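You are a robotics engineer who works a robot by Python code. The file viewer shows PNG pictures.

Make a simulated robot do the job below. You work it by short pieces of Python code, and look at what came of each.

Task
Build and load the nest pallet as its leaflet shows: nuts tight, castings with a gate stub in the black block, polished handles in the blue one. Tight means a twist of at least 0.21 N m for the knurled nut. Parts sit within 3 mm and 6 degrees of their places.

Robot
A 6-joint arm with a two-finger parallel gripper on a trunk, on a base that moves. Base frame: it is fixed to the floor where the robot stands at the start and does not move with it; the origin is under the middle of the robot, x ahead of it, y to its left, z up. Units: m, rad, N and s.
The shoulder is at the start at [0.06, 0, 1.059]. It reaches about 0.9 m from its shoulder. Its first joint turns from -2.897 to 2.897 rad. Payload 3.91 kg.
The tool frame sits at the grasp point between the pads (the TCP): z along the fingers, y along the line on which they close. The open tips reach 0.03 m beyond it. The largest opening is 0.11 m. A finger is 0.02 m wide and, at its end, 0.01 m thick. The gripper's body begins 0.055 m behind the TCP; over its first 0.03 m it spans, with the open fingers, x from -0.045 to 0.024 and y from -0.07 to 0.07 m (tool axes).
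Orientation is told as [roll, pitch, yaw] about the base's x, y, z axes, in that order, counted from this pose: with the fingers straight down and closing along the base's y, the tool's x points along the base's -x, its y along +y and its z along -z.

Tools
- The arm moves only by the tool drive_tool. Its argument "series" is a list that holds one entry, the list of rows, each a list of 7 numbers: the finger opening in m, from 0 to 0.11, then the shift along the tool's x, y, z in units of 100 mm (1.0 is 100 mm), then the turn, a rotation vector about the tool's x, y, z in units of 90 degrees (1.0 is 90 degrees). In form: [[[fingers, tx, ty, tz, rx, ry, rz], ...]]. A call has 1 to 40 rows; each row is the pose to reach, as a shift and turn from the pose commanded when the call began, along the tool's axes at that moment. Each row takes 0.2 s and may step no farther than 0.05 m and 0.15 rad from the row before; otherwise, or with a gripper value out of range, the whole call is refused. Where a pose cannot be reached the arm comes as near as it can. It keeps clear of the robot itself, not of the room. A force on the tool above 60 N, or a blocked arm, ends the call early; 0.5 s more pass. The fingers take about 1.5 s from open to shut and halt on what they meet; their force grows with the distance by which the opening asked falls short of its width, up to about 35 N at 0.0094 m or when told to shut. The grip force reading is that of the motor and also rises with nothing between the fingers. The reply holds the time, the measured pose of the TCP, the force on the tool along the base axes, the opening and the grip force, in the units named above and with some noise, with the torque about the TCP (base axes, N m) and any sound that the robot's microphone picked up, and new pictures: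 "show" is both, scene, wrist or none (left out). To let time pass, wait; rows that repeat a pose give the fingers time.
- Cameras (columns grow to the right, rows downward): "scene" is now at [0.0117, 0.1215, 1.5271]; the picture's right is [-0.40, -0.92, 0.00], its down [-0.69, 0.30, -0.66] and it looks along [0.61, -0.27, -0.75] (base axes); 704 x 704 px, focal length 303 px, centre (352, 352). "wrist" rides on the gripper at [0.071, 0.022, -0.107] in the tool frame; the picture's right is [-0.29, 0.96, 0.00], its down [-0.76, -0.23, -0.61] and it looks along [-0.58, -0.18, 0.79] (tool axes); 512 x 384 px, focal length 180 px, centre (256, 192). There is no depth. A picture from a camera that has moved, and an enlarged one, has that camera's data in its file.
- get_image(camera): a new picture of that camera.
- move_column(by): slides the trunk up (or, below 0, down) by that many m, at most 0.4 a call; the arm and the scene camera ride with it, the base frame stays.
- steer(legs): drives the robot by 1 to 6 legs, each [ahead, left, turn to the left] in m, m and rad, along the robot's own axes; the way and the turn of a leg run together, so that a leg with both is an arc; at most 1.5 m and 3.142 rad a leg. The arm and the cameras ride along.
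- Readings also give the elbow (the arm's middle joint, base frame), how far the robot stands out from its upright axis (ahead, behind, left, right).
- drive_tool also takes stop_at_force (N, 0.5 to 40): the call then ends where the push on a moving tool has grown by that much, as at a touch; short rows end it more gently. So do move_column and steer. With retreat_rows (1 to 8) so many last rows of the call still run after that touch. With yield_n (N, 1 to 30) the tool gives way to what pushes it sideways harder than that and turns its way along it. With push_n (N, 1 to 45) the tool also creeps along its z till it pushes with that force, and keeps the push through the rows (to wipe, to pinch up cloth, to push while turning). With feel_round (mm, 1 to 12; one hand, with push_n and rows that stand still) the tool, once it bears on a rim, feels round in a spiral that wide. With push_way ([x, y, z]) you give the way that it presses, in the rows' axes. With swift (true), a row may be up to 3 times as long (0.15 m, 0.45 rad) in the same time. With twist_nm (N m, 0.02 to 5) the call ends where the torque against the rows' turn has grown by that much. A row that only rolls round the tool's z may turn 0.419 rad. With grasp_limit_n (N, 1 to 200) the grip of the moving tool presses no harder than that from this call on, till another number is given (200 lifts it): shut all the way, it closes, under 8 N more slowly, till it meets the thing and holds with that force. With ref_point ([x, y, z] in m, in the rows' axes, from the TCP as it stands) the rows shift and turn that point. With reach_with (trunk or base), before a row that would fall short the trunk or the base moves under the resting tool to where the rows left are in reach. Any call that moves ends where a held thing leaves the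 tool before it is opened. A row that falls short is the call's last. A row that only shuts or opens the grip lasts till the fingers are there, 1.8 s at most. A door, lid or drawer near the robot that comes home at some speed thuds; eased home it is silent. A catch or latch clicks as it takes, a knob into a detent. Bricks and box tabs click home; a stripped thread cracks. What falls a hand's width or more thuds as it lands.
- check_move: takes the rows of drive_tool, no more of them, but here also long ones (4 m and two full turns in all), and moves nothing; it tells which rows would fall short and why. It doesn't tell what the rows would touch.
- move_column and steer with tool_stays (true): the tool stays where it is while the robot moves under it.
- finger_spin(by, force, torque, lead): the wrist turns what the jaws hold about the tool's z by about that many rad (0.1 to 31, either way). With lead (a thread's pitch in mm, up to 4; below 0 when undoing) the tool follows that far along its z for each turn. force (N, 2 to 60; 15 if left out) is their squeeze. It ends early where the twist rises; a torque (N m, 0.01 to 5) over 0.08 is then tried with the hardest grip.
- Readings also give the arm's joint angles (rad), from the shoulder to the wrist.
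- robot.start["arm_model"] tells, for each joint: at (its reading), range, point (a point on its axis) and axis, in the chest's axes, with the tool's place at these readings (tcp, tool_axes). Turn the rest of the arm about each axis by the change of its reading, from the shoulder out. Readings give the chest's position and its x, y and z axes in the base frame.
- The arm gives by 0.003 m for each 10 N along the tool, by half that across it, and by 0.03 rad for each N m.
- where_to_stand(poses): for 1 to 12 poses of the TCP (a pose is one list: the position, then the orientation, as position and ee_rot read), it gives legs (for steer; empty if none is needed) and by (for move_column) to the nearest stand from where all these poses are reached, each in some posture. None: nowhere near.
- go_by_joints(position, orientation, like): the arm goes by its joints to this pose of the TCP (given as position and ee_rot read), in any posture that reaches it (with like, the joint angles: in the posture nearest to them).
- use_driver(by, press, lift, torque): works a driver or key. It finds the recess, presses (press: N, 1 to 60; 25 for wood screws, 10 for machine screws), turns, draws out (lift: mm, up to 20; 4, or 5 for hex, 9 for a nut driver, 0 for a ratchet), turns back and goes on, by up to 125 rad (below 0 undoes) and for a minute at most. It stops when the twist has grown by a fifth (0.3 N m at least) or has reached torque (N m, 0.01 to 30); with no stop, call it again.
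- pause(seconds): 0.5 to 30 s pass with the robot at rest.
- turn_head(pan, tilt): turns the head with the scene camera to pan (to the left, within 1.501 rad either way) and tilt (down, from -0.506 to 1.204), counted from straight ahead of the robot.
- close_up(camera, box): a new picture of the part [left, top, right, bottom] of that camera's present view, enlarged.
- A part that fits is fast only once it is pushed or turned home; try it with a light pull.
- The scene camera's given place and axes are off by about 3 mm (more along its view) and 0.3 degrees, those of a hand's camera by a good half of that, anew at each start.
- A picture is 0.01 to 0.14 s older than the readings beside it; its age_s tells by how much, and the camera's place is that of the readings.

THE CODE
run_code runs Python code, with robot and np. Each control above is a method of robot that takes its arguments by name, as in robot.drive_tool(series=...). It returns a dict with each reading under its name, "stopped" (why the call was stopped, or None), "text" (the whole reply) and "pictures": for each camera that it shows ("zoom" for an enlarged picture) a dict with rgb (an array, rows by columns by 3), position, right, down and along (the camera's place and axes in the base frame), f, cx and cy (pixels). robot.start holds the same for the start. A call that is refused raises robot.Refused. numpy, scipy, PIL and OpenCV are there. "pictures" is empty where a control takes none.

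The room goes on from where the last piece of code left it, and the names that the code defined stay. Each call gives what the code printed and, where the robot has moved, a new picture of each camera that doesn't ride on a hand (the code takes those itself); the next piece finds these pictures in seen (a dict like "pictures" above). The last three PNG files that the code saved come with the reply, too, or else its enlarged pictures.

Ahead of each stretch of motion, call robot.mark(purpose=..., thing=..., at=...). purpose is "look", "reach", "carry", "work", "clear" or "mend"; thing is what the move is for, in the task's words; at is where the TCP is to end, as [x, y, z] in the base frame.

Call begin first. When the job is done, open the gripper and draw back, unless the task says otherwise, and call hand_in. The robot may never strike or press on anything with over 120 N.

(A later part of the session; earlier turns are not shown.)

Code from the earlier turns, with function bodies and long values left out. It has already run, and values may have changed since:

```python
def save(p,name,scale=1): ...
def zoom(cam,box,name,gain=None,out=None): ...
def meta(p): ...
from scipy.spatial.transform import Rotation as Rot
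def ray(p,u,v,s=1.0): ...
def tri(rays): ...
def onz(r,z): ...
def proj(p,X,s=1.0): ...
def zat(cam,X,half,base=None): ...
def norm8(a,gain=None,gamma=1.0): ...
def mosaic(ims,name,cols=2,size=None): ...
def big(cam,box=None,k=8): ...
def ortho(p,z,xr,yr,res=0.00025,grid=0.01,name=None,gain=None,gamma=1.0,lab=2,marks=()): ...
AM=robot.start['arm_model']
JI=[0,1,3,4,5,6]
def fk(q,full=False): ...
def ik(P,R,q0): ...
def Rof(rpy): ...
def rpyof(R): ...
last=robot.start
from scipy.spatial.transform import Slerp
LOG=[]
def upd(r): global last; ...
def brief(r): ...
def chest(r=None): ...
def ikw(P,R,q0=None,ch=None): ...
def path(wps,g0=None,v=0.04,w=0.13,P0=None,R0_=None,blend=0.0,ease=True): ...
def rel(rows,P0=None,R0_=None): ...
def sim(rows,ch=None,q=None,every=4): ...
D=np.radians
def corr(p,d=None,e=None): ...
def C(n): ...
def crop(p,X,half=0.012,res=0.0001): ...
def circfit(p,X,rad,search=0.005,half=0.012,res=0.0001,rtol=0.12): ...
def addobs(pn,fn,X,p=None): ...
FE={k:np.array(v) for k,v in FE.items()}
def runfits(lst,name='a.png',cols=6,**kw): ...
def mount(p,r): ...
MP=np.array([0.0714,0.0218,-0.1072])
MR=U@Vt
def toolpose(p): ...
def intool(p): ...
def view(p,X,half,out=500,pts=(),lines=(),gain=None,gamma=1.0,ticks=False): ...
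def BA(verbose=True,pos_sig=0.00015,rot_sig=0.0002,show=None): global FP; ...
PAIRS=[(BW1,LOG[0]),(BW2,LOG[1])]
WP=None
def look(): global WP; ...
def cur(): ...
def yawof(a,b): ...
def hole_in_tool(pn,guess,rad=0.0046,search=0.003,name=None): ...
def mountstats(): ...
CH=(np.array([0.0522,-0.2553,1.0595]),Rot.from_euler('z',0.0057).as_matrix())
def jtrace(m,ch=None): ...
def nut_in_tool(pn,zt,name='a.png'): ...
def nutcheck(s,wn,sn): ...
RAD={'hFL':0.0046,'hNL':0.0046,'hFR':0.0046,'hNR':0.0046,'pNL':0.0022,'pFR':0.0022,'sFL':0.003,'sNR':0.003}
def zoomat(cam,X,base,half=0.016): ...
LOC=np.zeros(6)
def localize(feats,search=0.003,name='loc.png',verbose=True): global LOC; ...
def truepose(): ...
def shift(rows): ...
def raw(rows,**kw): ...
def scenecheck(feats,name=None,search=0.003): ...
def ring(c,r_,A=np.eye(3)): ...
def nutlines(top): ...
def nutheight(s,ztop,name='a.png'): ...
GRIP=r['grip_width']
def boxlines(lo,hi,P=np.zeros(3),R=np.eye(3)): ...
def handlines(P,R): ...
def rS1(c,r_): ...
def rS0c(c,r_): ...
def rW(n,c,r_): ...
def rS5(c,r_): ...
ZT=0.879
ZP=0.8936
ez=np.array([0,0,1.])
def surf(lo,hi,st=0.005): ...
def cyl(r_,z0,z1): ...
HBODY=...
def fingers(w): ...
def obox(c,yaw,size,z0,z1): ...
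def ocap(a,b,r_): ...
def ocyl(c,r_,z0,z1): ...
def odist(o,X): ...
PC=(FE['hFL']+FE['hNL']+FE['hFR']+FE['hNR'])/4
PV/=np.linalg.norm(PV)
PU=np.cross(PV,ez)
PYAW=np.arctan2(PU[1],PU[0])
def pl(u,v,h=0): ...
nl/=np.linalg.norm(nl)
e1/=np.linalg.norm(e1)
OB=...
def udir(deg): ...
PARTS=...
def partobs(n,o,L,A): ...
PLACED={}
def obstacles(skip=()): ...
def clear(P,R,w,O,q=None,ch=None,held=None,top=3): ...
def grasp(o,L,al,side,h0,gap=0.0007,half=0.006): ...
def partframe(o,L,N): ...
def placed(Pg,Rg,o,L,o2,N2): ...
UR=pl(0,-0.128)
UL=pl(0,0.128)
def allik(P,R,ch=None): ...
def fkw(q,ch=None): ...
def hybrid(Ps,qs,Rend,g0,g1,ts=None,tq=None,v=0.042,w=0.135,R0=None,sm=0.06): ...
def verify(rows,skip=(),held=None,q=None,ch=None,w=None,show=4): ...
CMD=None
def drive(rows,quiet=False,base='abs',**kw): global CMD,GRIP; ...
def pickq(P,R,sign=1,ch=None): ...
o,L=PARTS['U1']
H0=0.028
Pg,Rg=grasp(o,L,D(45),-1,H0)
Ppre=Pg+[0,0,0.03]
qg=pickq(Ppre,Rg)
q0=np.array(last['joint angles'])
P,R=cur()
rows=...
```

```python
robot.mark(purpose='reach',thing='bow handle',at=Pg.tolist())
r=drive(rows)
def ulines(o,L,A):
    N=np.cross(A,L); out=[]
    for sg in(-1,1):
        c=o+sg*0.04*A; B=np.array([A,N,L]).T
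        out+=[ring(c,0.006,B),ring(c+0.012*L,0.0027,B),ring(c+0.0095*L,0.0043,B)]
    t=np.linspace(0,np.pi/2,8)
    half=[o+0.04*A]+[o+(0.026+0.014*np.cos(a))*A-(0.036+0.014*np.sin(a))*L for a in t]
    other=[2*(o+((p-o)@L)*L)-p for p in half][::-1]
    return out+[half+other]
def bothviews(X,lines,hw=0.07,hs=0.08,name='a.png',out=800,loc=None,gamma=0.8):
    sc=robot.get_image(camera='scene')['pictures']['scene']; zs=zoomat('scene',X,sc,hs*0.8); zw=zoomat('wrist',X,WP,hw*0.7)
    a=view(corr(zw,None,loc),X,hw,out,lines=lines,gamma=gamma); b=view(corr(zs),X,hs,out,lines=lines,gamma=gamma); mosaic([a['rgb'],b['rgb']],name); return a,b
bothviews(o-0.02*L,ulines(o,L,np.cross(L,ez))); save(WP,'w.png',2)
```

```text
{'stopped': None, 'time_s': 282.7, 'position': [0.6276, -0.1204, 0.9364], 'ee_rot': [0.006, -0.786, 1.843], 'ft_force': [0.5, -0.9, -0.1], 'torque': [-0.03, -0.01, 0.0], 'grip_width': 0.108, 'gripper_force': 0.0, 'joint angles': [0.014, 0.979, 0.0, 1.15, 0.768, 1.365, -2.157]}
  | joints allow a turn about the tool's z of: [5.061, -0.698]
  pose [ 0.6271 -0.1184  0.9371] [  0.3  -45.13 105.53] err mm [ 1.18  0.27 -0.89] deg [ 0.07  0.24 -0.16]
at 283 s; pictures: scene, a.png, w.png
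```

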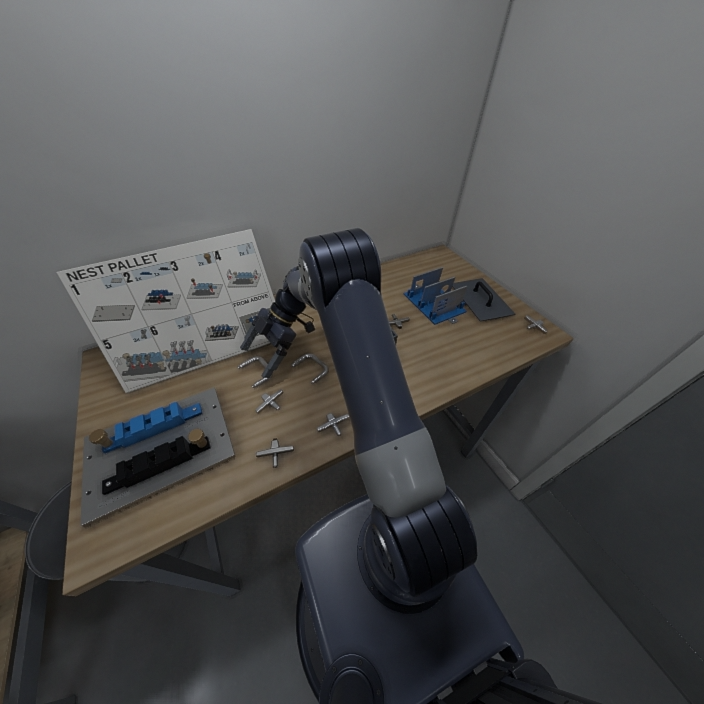

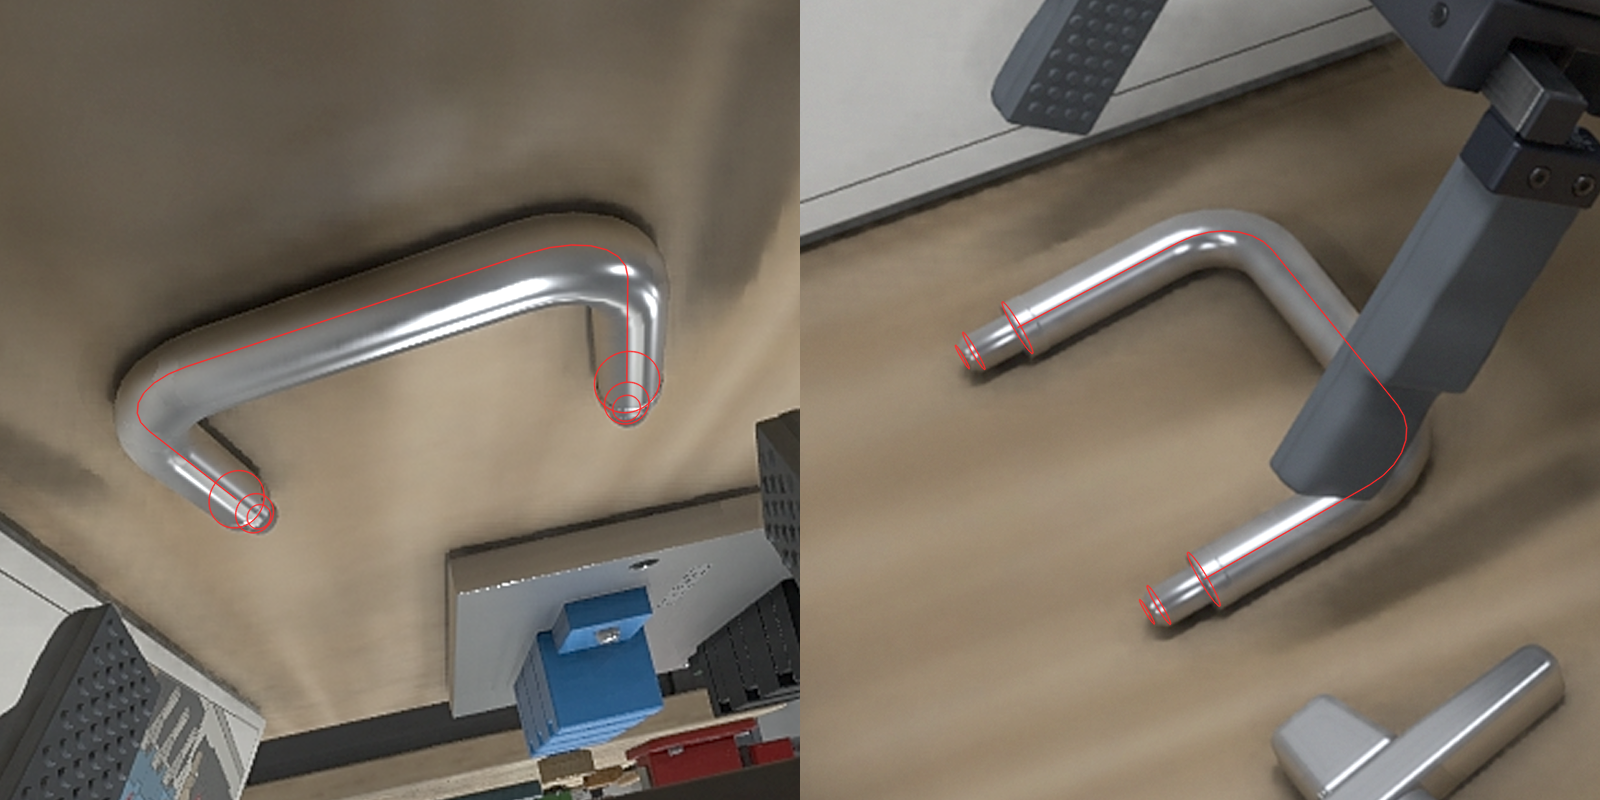

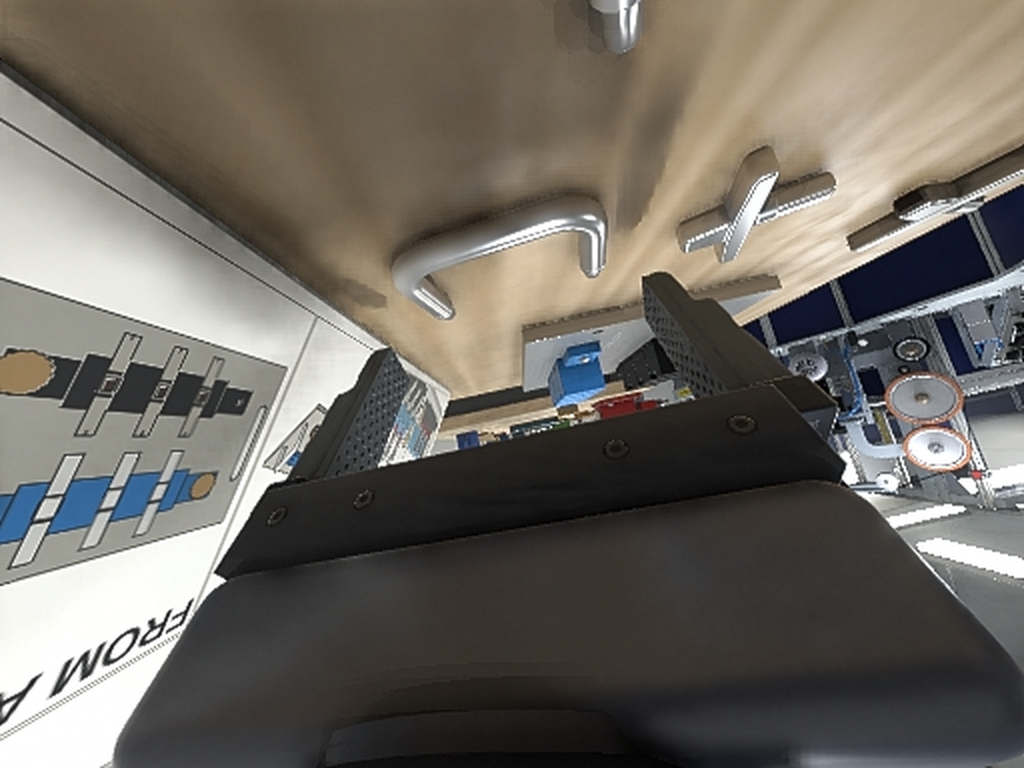

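```python
r=drive(path([(Pg+[0,0,0.004],Rg,0.108)],v=0.005,ease=False)+path([(Pg-[0,0,0.003],Rg,0.108)],P0=Pg+[0,0,0.004],R0_=Rg,g0=0.108,v=0.002,ease=False),stop_at_force=3)
P,R=cur(); print('corner z',[(P+R@np.array([0.01,sg*0.057,0.03]))[2] for sg in(-1,1)])
bothviews(o-0.02*L,ulines(o,L,np.cross(L,ez)))
```

```text
{'stopped': "stopped in row 10: the force on the tool changed by as much as was asked; the commanded pose now lies on the row's line, as far along as the tool got", 'time_s': 285.1, 'position': [0.6261, -0.1181, 0.9092], 'ee_rot': [0.003, -0.785, 1.842], 'ft_force': [-0.1, 0.1, 0.1], 'torque': [0.03, -0.04, 0.0], 'grip_width': 0.108, 'gripper_force': 0.1, 'joint angles': [0.014, 1.028, 0.0, 1.155, 0.777, 1.323, -2.196]}
  | joints allow a turn about the tool's z of: [5.061, -0.698]
  pose [ 0.6261 -0.1193  0.909 ] [  0.31 -45.   105.57] err mm [ 0.18 -0.6   4.02] deg [-0.06  0.21 -0.11]
corner z [np.float64(0.880500581227919), np.float64(0.8809385448166619)]
at 285 s; pictures: scene, a.png
```

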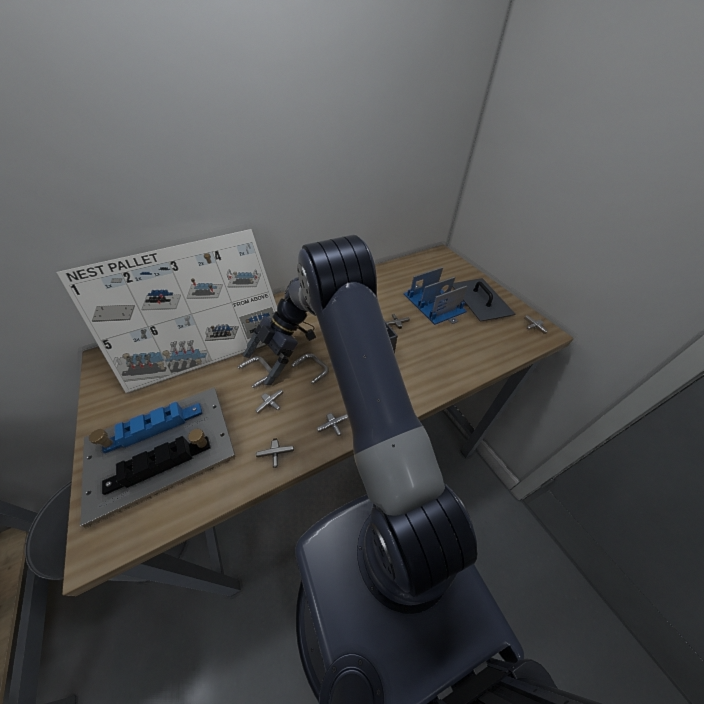

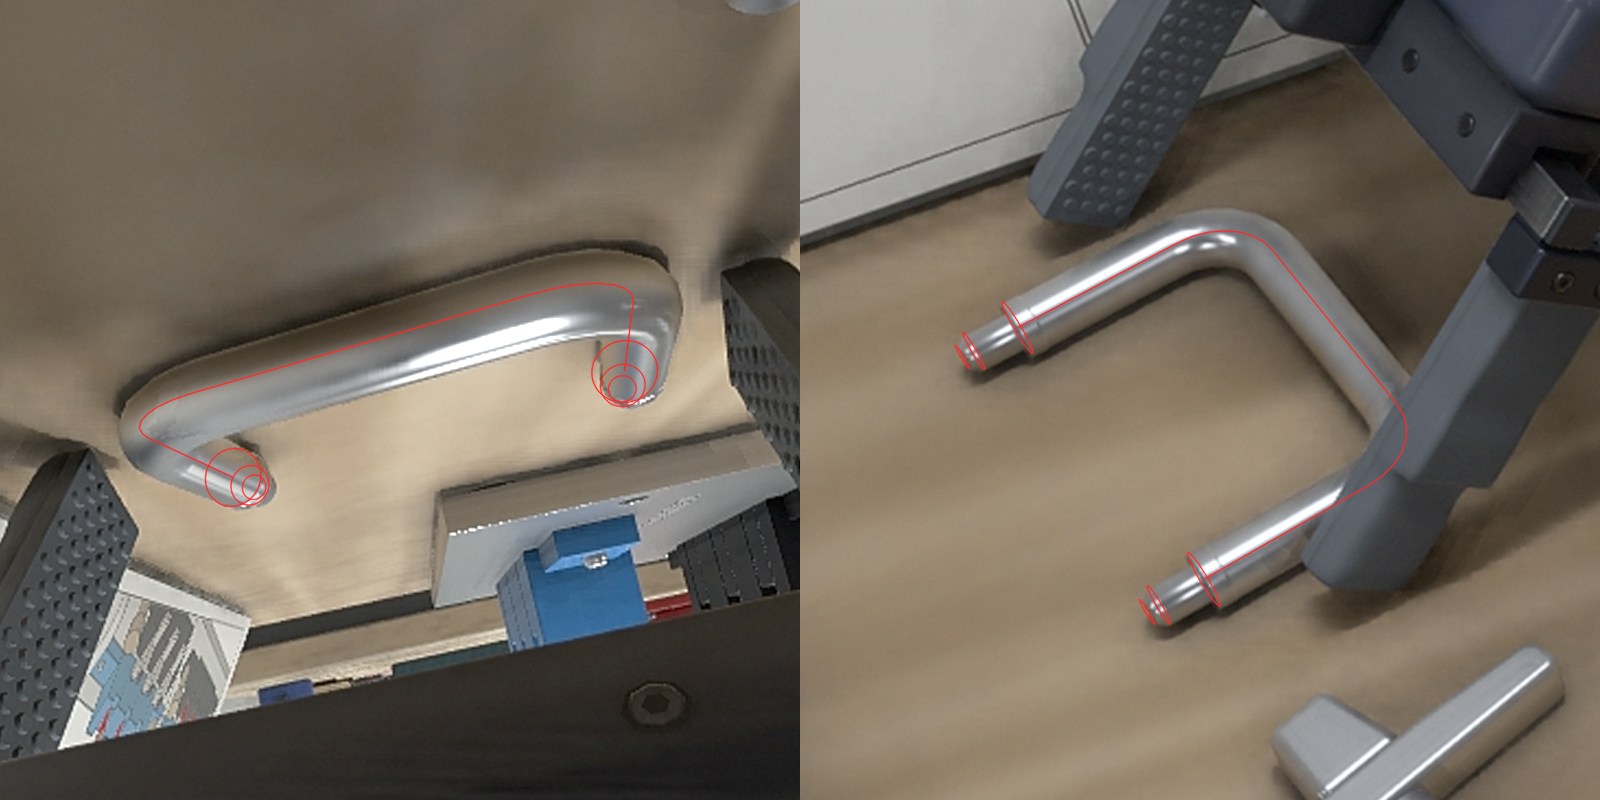

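```python
P,R=cur(); r=drive([(P,R,0.0)],base='rel')
bothviews(o-0.02*L,ulines(o,L,np.cross(L,ez)))
```

```text
{'stopped': None, 'time_s': 286.3, 'position': [0.6269, -0.1189, 0.9096], 'ee_rot': [0.001, -0.789, 1.844], 'ft_force': [0.3, 0.4, 2.2], 'torque': [0.08, 0.15, -0.02], 'grip_width': 0.0899, 'gripper_force': 34.9, 'joint angles': [0.016, 1.028, 0.0, 1.159, 0.778, 1.321, -2.201]}
  | mean force: [0.26, 0.38, 1.37] | joints allow a turn about the tool's z of: [5.061, -0.698]
  pose [ 0.6271 -0.1199  0.9087] [ -0.05 -45.14 105.8 ] err mm [ 0.95 -0.6  -0.29] deg [ 0.2  -0.21 -0.03]
at 286 s; pictures: scene, a.png
```

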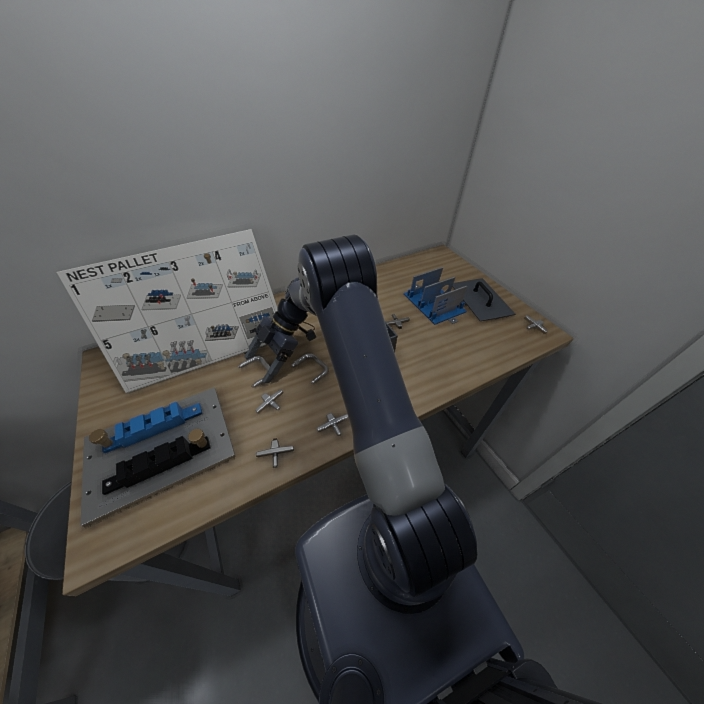

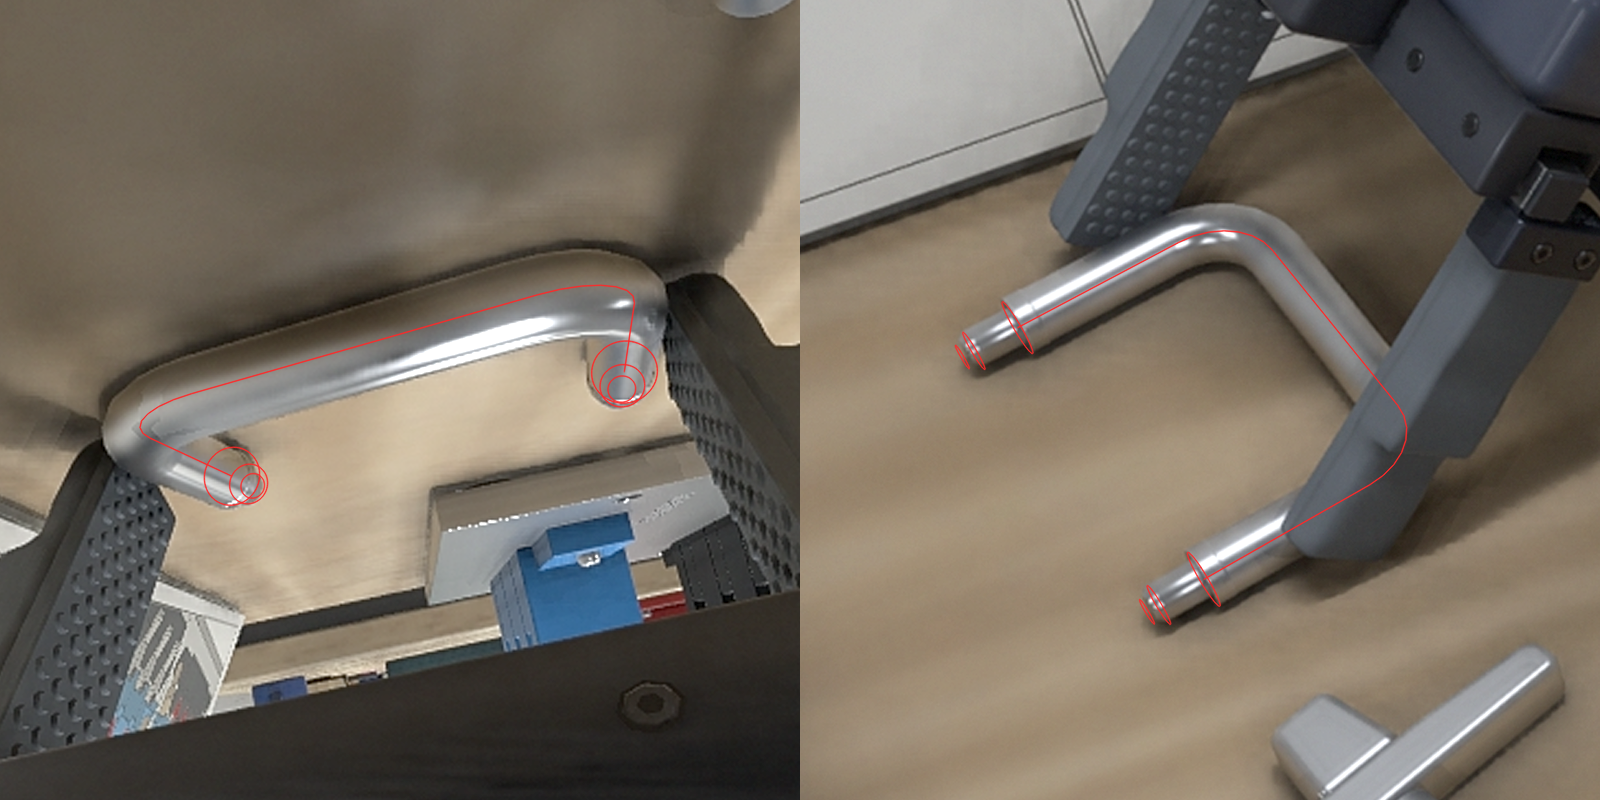

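```python
def inhand(o,L):
    P,R=cur(); ot=R.T@(o-P); Lt=R.T@L; ot[1]=0; Lt[1]=0; return ot,Lt/np.linalg.norm(Lt)
def heldpts(kind,ot,Lt):
    A=np.array([0,1.,0]); N=np.cross(A,Lt); B=np.array([A,Lt,N]).T
    if kind=='U': X=np.vstack([surf((0.034,-0.056,-0.006),(0.046,0.012,0.006)),surf((-0.046,-0.056,-0.006),(-0.034,0.012,0.006)),surf((-0.04,-0.056,-0.006),(0.04,-0.044,0.006))])
    else: X=np.vstack([surf((-0.039,-0.01,-0.006),(0.039,0,0.006)),surf((-0.007,-0.034,-0.006),(0.007,0.031,0.006))])
    return ot+X@B.T
def putpose(ot,Lt,tgt,lean):
    """tool pose that has the part's origin at tgt, its legs down, the fingers pointing along lean (horizontal)"""
    zt_=np.array([0,0,1.]); Nt=zt_-Lt*Lt[2]; Nt/=np.linalg.norm(Nt)
    R=np.array([np.cross(-ez,lean),-ez,lean]).T@np.array([np.cross(Lt,Nt),Lt,Nt]); return tgt-R@ot,R
OT,LT_=inhand(o,L); print(OT,LT_)
Pp,Rp=putpose(OT,LT_,UR,PV); Ph=Pp+[0,0,0.024]; P,R=cur(); q0=np.array(last['joint angles']); qh=pickq(Ph,Rp)
rows=hybrid([P,P+[-0.004,0,0.04],P+[-0.04,0.01,0.10],Ph+[0.01,-0.03,0.07],Ph+[0,0,0.025],Ph],[q0,q0,qh,qh],Rp,0,0,ts=[0,0.08,0.3,0.72,0.9,1],tq=[0,0.06,0.9,1],sm=0.04)
verify(rows,['U1'],held=heldpts('U',OT,LT_),w=0.092,show=8)
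```

```text
[-0.014   0.      0.0476] [-0.7054  0.      0.7088]
rows 27 max joint step 0.15 min|j6| 0.96 end q [-0.23  0.67  1.69  1.02  0.96  1.03] [((12.0, 26), ('held', 'plate')), ((20.2, 0), ('held', 'table')), ((20.2, 25), ('held', 'nut2')), ((21.7, 26), ('fing', 'nut2')), ((25.9, 0), ('held', 'hAs')), ((28.1, 0), ('fing', 'hAs')), ((28.4, 0), ('fing', 'leaflet')), ((30.0, 0), ('body', 'leaflet'))]
at 286 s; pictures: none, as the robot has not moved
```

```python
robot.mark(purpose='carry',thing='bow handle',at=Pp.tolist())
r=drive(rows); save(WP,'w.png',2)
def heldU(P,R): return P+R@OT,R@LT_,R[:,1]
P,R=cur()
a,b=bothviews(UR+[0,0,0.025],ulines(*heldU(P,R))+[ring(FE[h],0.0046) for h in('hFR','hNR')],hw=0.065,hs=0.07)
```

```text
{'stopped': None, 'time_s': 292.1, 'position': [0.5048, -0.0127, 0.9594], 'ee_rot': [0.003, 0.782, -1.475], 'ft_force': [0.1, -0.1, -1.2], 'torque': [0.02, -0.02, 0.05], 'grip_width': 0.0899, 'gripper_force': 35.1, 'joint angles': [-0.23, 0.663, 0.0, 1.688, 1.016, 0.963, 1.023]}
  | joints allow a turn about the tool's z of: [1.92, -4.014]
  pose [ 0.5049 -0.0122  0.9596] [  0.24  44.87 -84.4 ] err mm [-0.66  0.9  -1.59] deg [ 0.02 -0.17  0.09]
at 292 s; pictures: scene, w.png, a.png
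```

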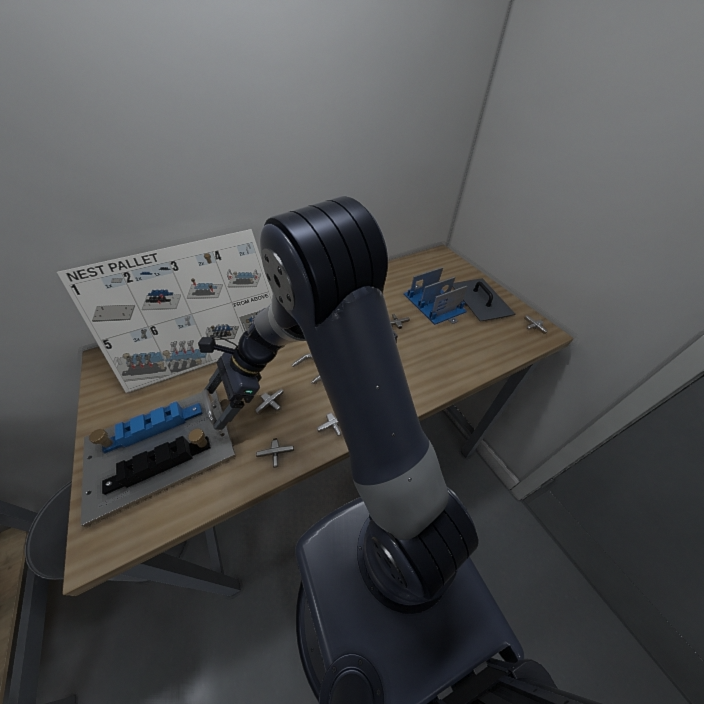

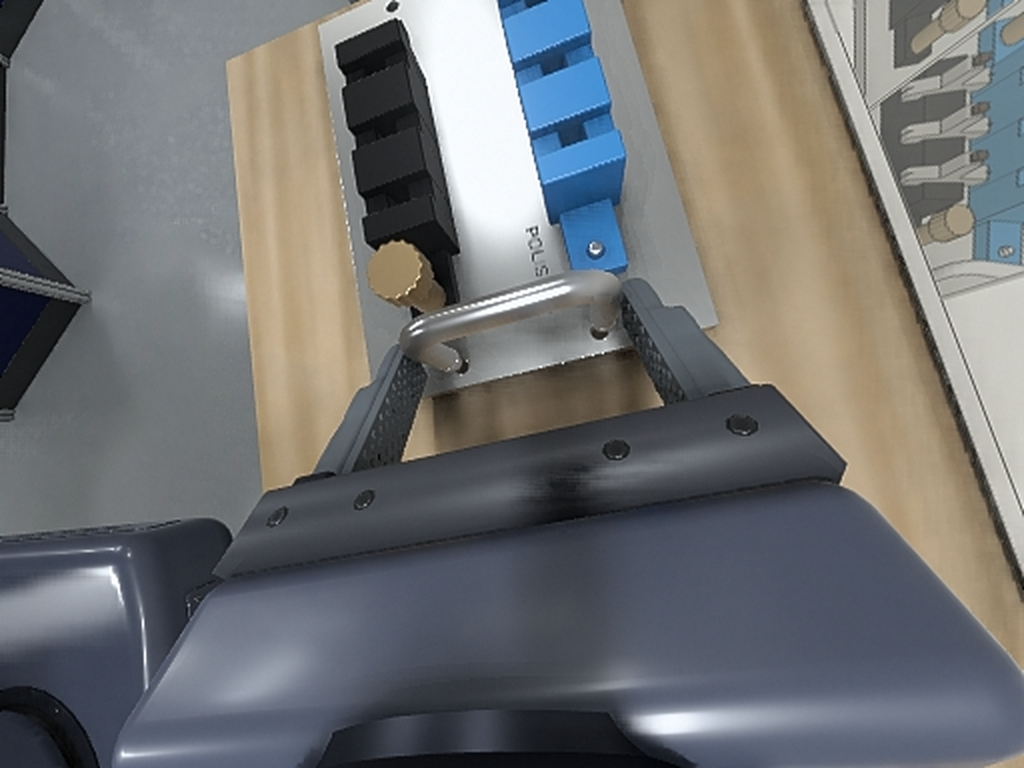

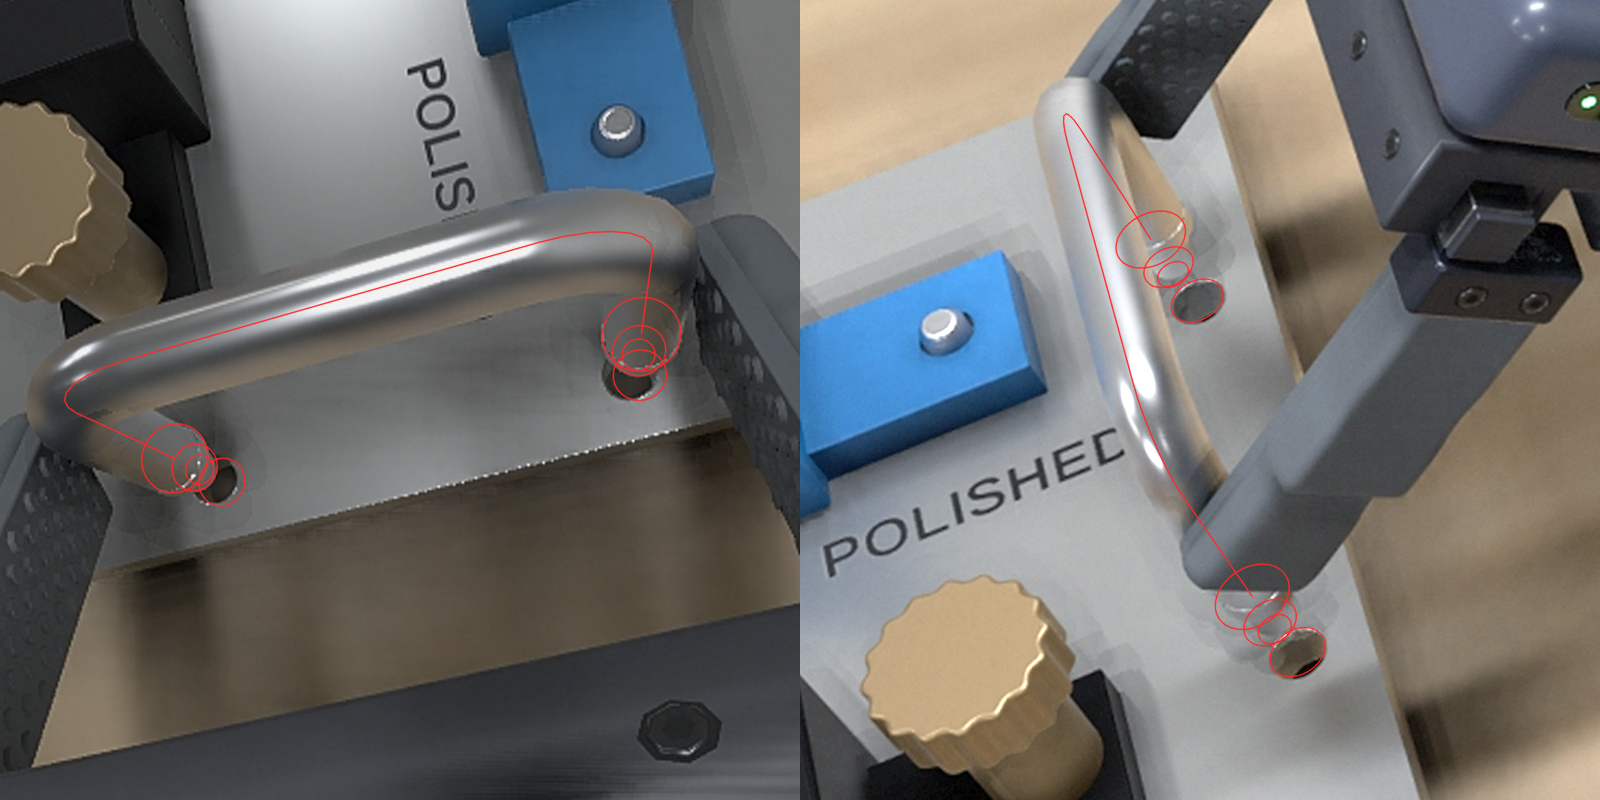

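```python
P,R=localize(['pFR','hNL','hFR','hNR'])
def pegviews(holes,P,R,name='a.png',half=0.016,out=520,dz=0.012):
    sc=robot.get_image(camera='scene')['pictures']['scene']; ims=[]
    lines=ulines(*heldU(P,R))[:-1]+[ring(FE[h],0.0046) for h in holes]
    for cam in('wrist','scene'):
        for h in holes:
            X=FE[h]+[0,0,dz]; z=zoomat(cam,X,WP if cam=='wrist' else sc,half)
            c=corr(z,None,LOC if cam=='wrist' else None)
            ims+=[view(c,X,half,out,gamma=0.8)['rgb'],view(c,X,half,out,lines=lines,gamma=0.8)['rgb']]
    mosaic(ims,name,cols=4)
def pegerr(holes,P,R):
    o_,L_,A_=heldU(P,R); tips=[o_+0.012*L_+sg*0.04*A_ for sg in(-1,1)]
    for h in holes: t=min(tips,key=lambda t:np.linalg.norm(t-FE[h])); print('  tip -',h,((t-FE[h])*1000).round(2))
    print('  leg dir',L_.round(4))
pegviews(['hFR','hNR'],P,R,out=450); pegerr(['hFR','hNR'],P,R)
```

```text
pFR [-1.65  0.06  0.  ] 4.19
not in view hNL
   hFR [-1.91  0.43  0.  ] 9.43
   hNR [-1.57  0.58  0.  ] 9.19
  true-read mm [ 1.7  -0.58  0.62] deg [ 0.   -0.07  0.08] cost 2.7
  tip - hFR [ 1.25  0.42 11.17]
  tip - hNR [ 1.17  0.11 10.86]
  leg dir [ 0.0041  0.0004 -1.    ]
at 292 s; pictures: loc.png, a.png
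```

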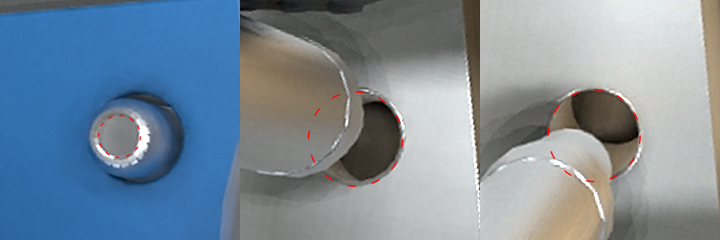

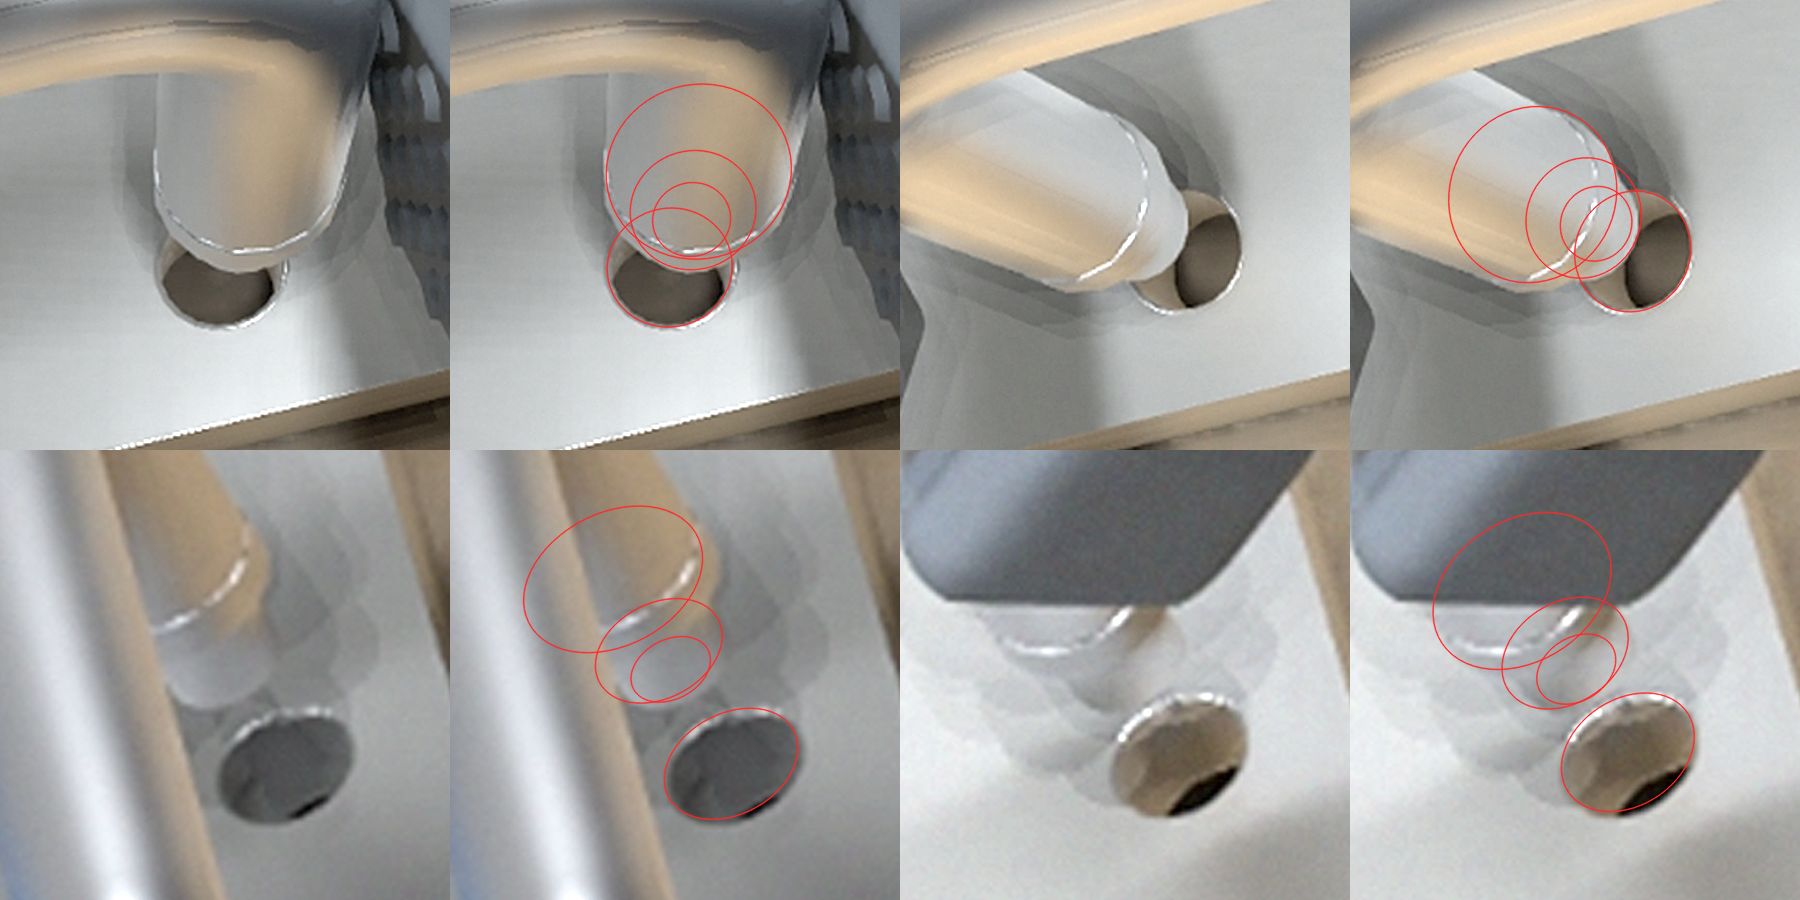

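```python
def insert(dxy,first,depth,force,v=0.003):
    P,R=cur(); P2=P+np.r_[dxy[0],dxy[1],0]
    rows=path([(P2-[0,0,first],R,0)],v=v,ease=False); rows+=path([(P2-[0,0,depth],R,0)],P0=rows[-1][0],R0_=R,g0=0,v=v,ease=False)
    return drive(rows,base='rel',stop_at_force=force)
r=insert((-0.0012,-0.0003),0.006,0.026,5)
P,R=localize(['pFR'],name=None); pegerr(['hFR','hNR'],P,R)
a,b=bothviews(UR+[0,0,0.015],ulines(*heldU(P,R))[:-1],hw=0.065,hs=0.06,loc=LOC)
```

```text
{'stopped': "stopped in row 7: the force on the tool changed by as much as was asked; the commanded pose now lies on the row's line, as far along as the tool got", 'time_s': 294.1, 'position': [0.5041, -0.0135, 0.9478], 'ee_rot': [0.009, 0.782, -1.471], 'ft_force': [1.3, 1.3, 0.0], 'torque': [0.01, -0.03, -0.07], 'grip_width': 0.0899, 'gripper_force': 35.1, 'joint angles': [-0.23, 0.686, 0.0, 1.702, 1.04, 0.942, 0.983]}
  | joints allow a turn about the tool's z of: [1.92, -3.84]
  pose [ 0.5038 -0.0124  0.9471] [  0.56  44.86 -84.32] err mm [ 0.07  0.1  13.51] deg [ 0.02 -0.23 -0.15]
   pFR [-0.63  0.06  0.  ] 4.21
  true-read mm [ 0.6  -0.06  0.  ] deg [-0.   -0.01 -0.01] cost 0.1
  tip - hFR [-0.7   0.59 -1.82]
  tip - hNR [-0.81  0.61 -2.37]
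  leg dir [ 0.0072  0.0007 -1.    ]
at 294 s; pictures: scene, a.png
```

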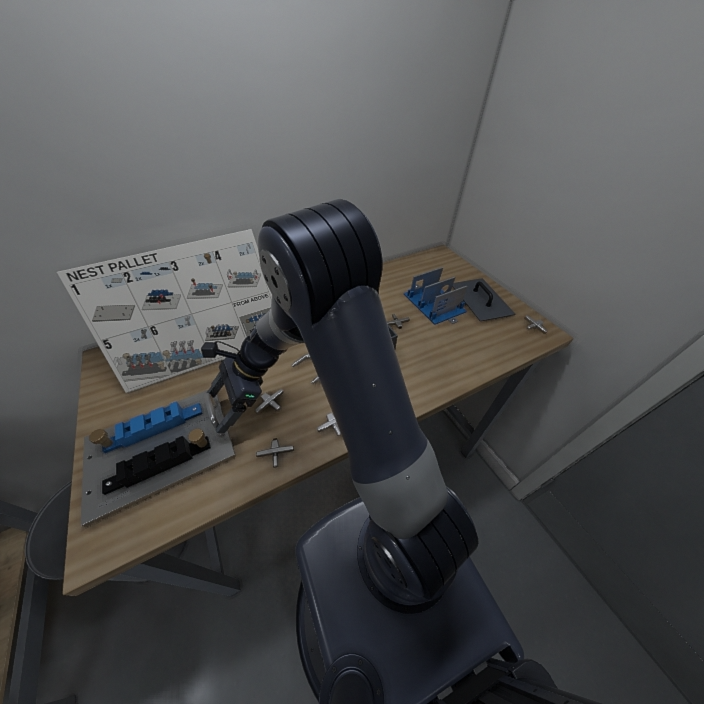

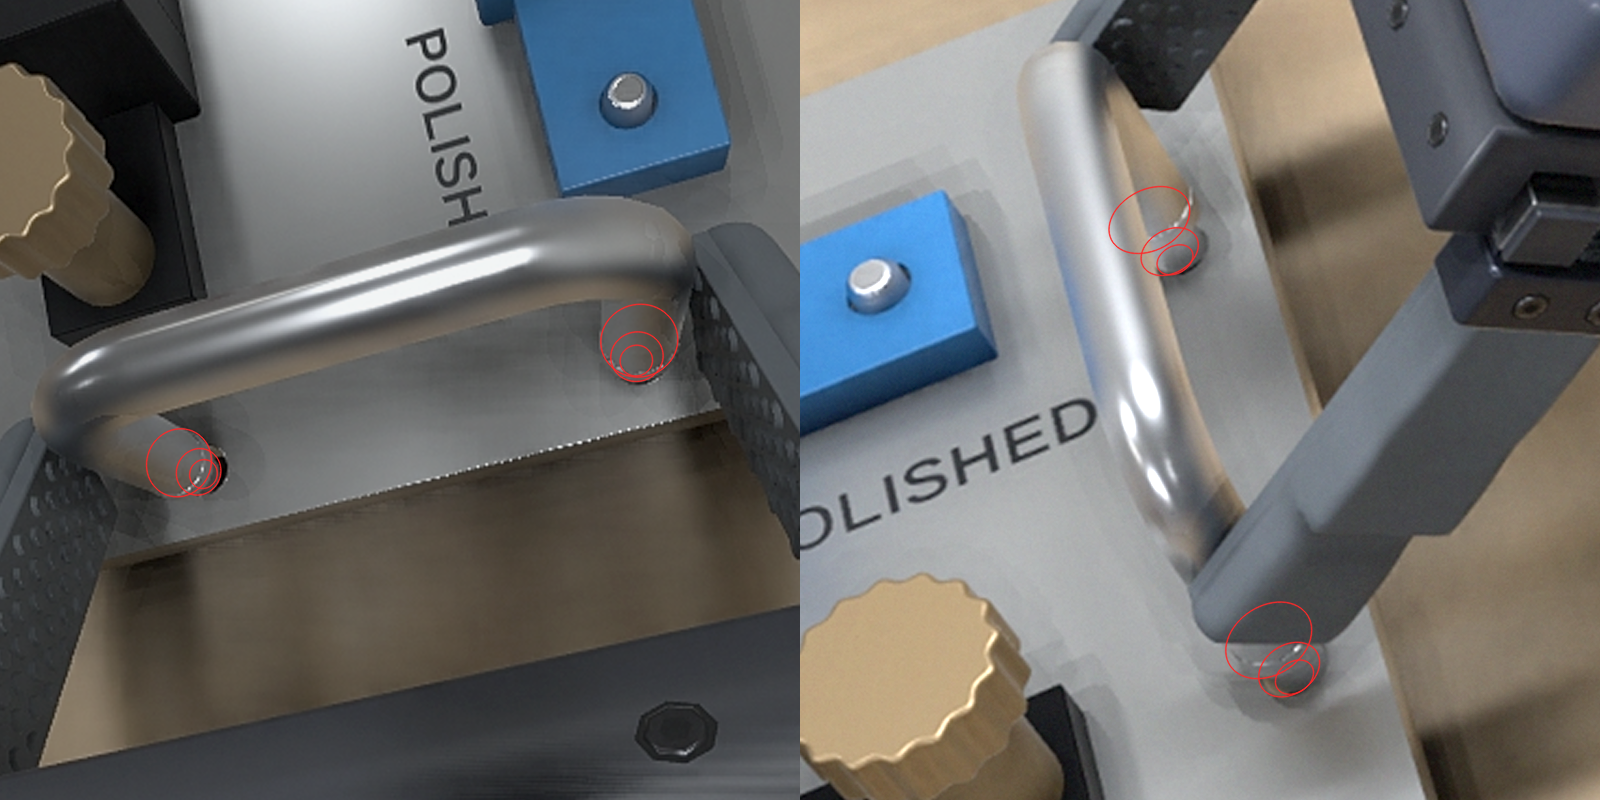

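```python
r=insert((0.0006,-0.0003),0.001,0.016,14,v=0.002)
P,R=localize(['pFR'],name=None); pegerr(['hFR','hNR'],P,R)
a,b=bothviews(UR+[0,0,0.015],ulines(*heldU(P,R))[:-1],hw=0.065,hs=0.06,loc=LOC)
```

```text
{'stopped': "stopped in row 9: the force on the tool changed by as much as was asked; the commanded pose now lies on the row's line, as far along as the tool got", 'time_s': 296.7, 'position': [0.505, -0.0128, 0.9374], 'ee_rot': [0.0, 0.788, -1.478], 'ft_force': [-1.6, 1.0, -0.6], 'torque': [0.11, 0.0, -0.02], 'grip_width': 0.0899, 'gripper_force': 35.0, 'joint angles': [-0.229, 0.714, 0.0, 1.698, 1.061, 0.937, 0.956]}
  | joints allow a turn about the tool's z of: [1.92, -3.84] | heard: snap
  pose [ 0.504  -0.0111  0.9375] [  0.06  45.22 -84.74] err mm [-0.33  1.63  6.39] deg [ 0.32  0.39 -0.06]
   pFR [-1.42  1.04  0.  ] 4.22
  true-read mm [ 1.38 -0.92 -0.14] deg [-0.03 -0.03 -0.02] cost 0.9
  tip - hFR [  0.03   1.3  -11.67]
  tip - hNR [ -0.1    1.43 -11.74]
  leg dir [ 0.0007  0.0058 -1.    ]
at 297 s; pictures: scene, a.png
```

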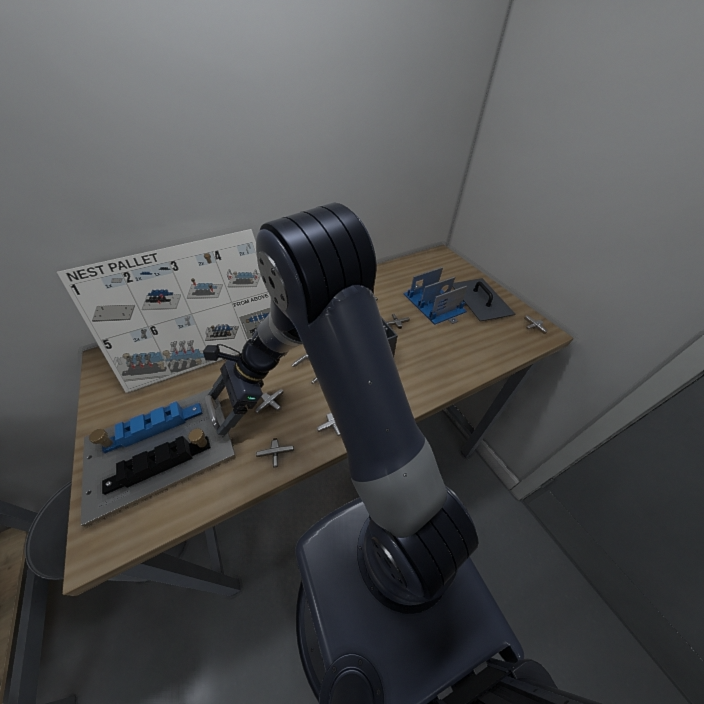

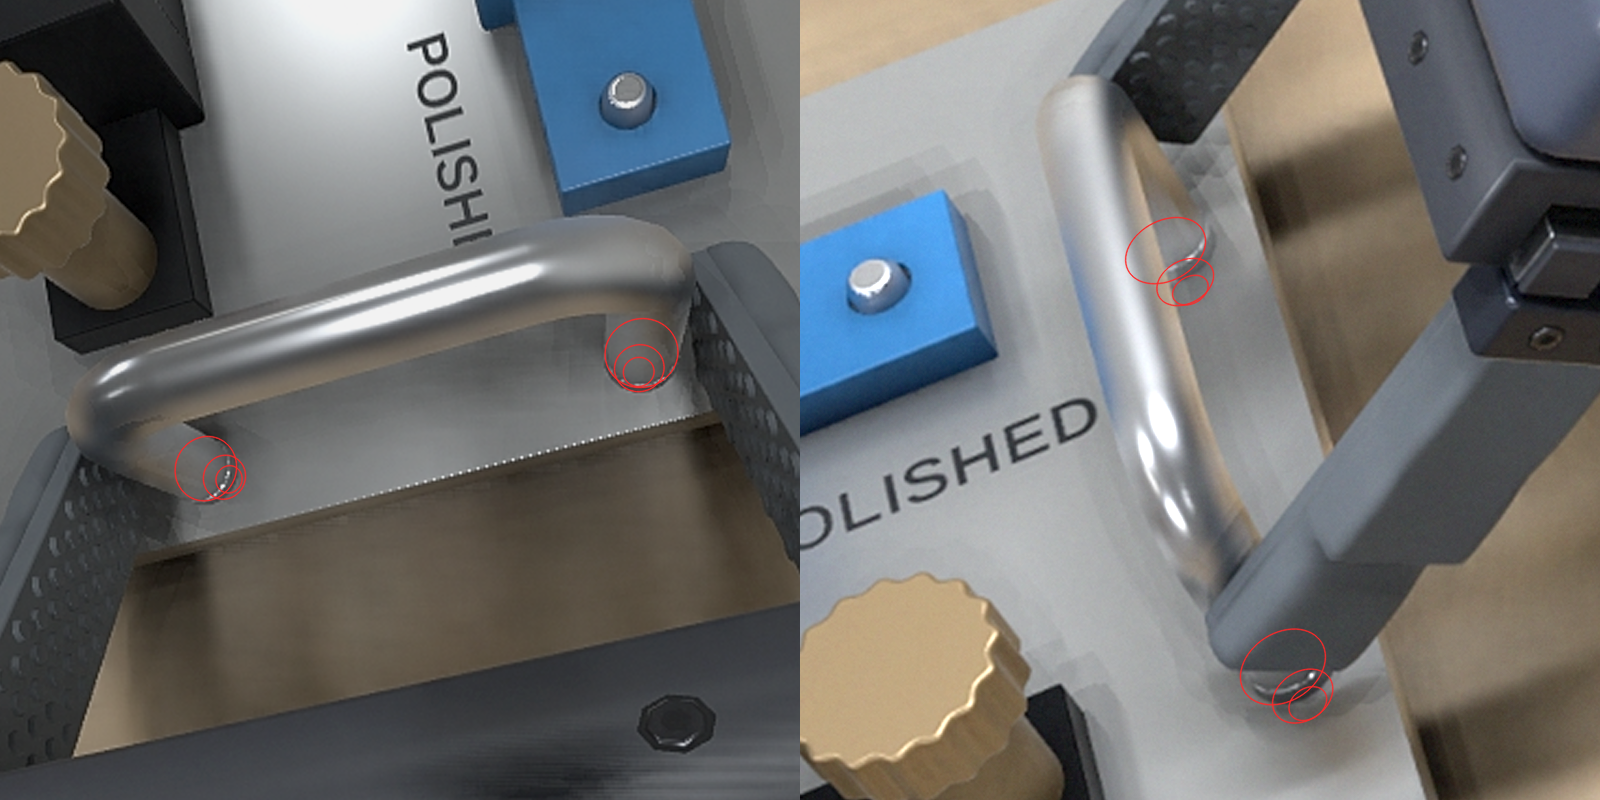

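```python
PLACED['U1']=UR.copy(); U1o=PARTS.pop('U1')
P,R=cur()
robot.mark(purpose='clear',thing='bow handle',at=(P+[0,-0.02,0.04]).tolist())
Pc=P-0.035*R[:,2]+[0,0,0.015]
r=drive([(P,R,0.107)]+path([(Pc,R,0.108)],g0=0.107,v=0.025,ease=False),base='rel')
GAP=0.002
o,L=PARTS['U2']; Pg,Rg=grasp(o,L,D(4),-1,0.034,gap=GAP); Ppre=Pg+[0,0,0.025]; qg=pickq(Ppre,Rg); q0=np.array(last['joint angles']); P,R=cur()
rows=hybrid([P,P+[0.005,-0.03,0.04],(0.55,-0.15,1.04),Ppre+[0,0.005,0.05],Ppre],[q0,qg,qg],Rg,0.108,0.108,ts=[0,0.15,0.55,0.85,1],tq=[0,0.88,1],sm=0.05)
verify(rows+[(Pg,Rg,0.108)],['U2'],show=8)
```

```text
{'stopped': None, 'time_s': 298.7, 'position': [0.5075, -0.0364, 0.9761], 'ee_rot': [0.008, 0.786, -1.472], 'ft_force': [0.1, -0.7, -0.1], 'torque': [0.02, 0.05, -0.03], 'grip_width': 0.1069, 'gripper_force': 0.1, 'joint angles': [-0.171, 0.62, 0.0, 1.696, 0.977, 1.016, 1.026]}
  | joints allow a turn about the tool's z of: [1.92, -4.014]
  pose [ 0.5056 -0.0362  0.9764] [  0.51  45.06 -84.42] err mm [-0.71 -0.33 -0.74] deg [-0.12 -0.33  0.01]
rows 30 max joint step 0.13 min|j6| 0.93 end q [ 0.    0.74  1.5   0.08  0.93 -1.99] [((22.9, 29), ('cam', 'box')), ((28.9, 0), ('fing', 'U1c')), ((29.8, 0), ('fing', 'U1a')), ((31.3, 0), ('fing', 'U1b')), ((34.8, 29), ('body', 'box')), ((46.2, 29), ('wrist', 'box')), ((49.1, 29), ('fing', 'box')), ((54.4, 0), ('fing', 'nut2'))]
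at 299 s; pictures: scene
```

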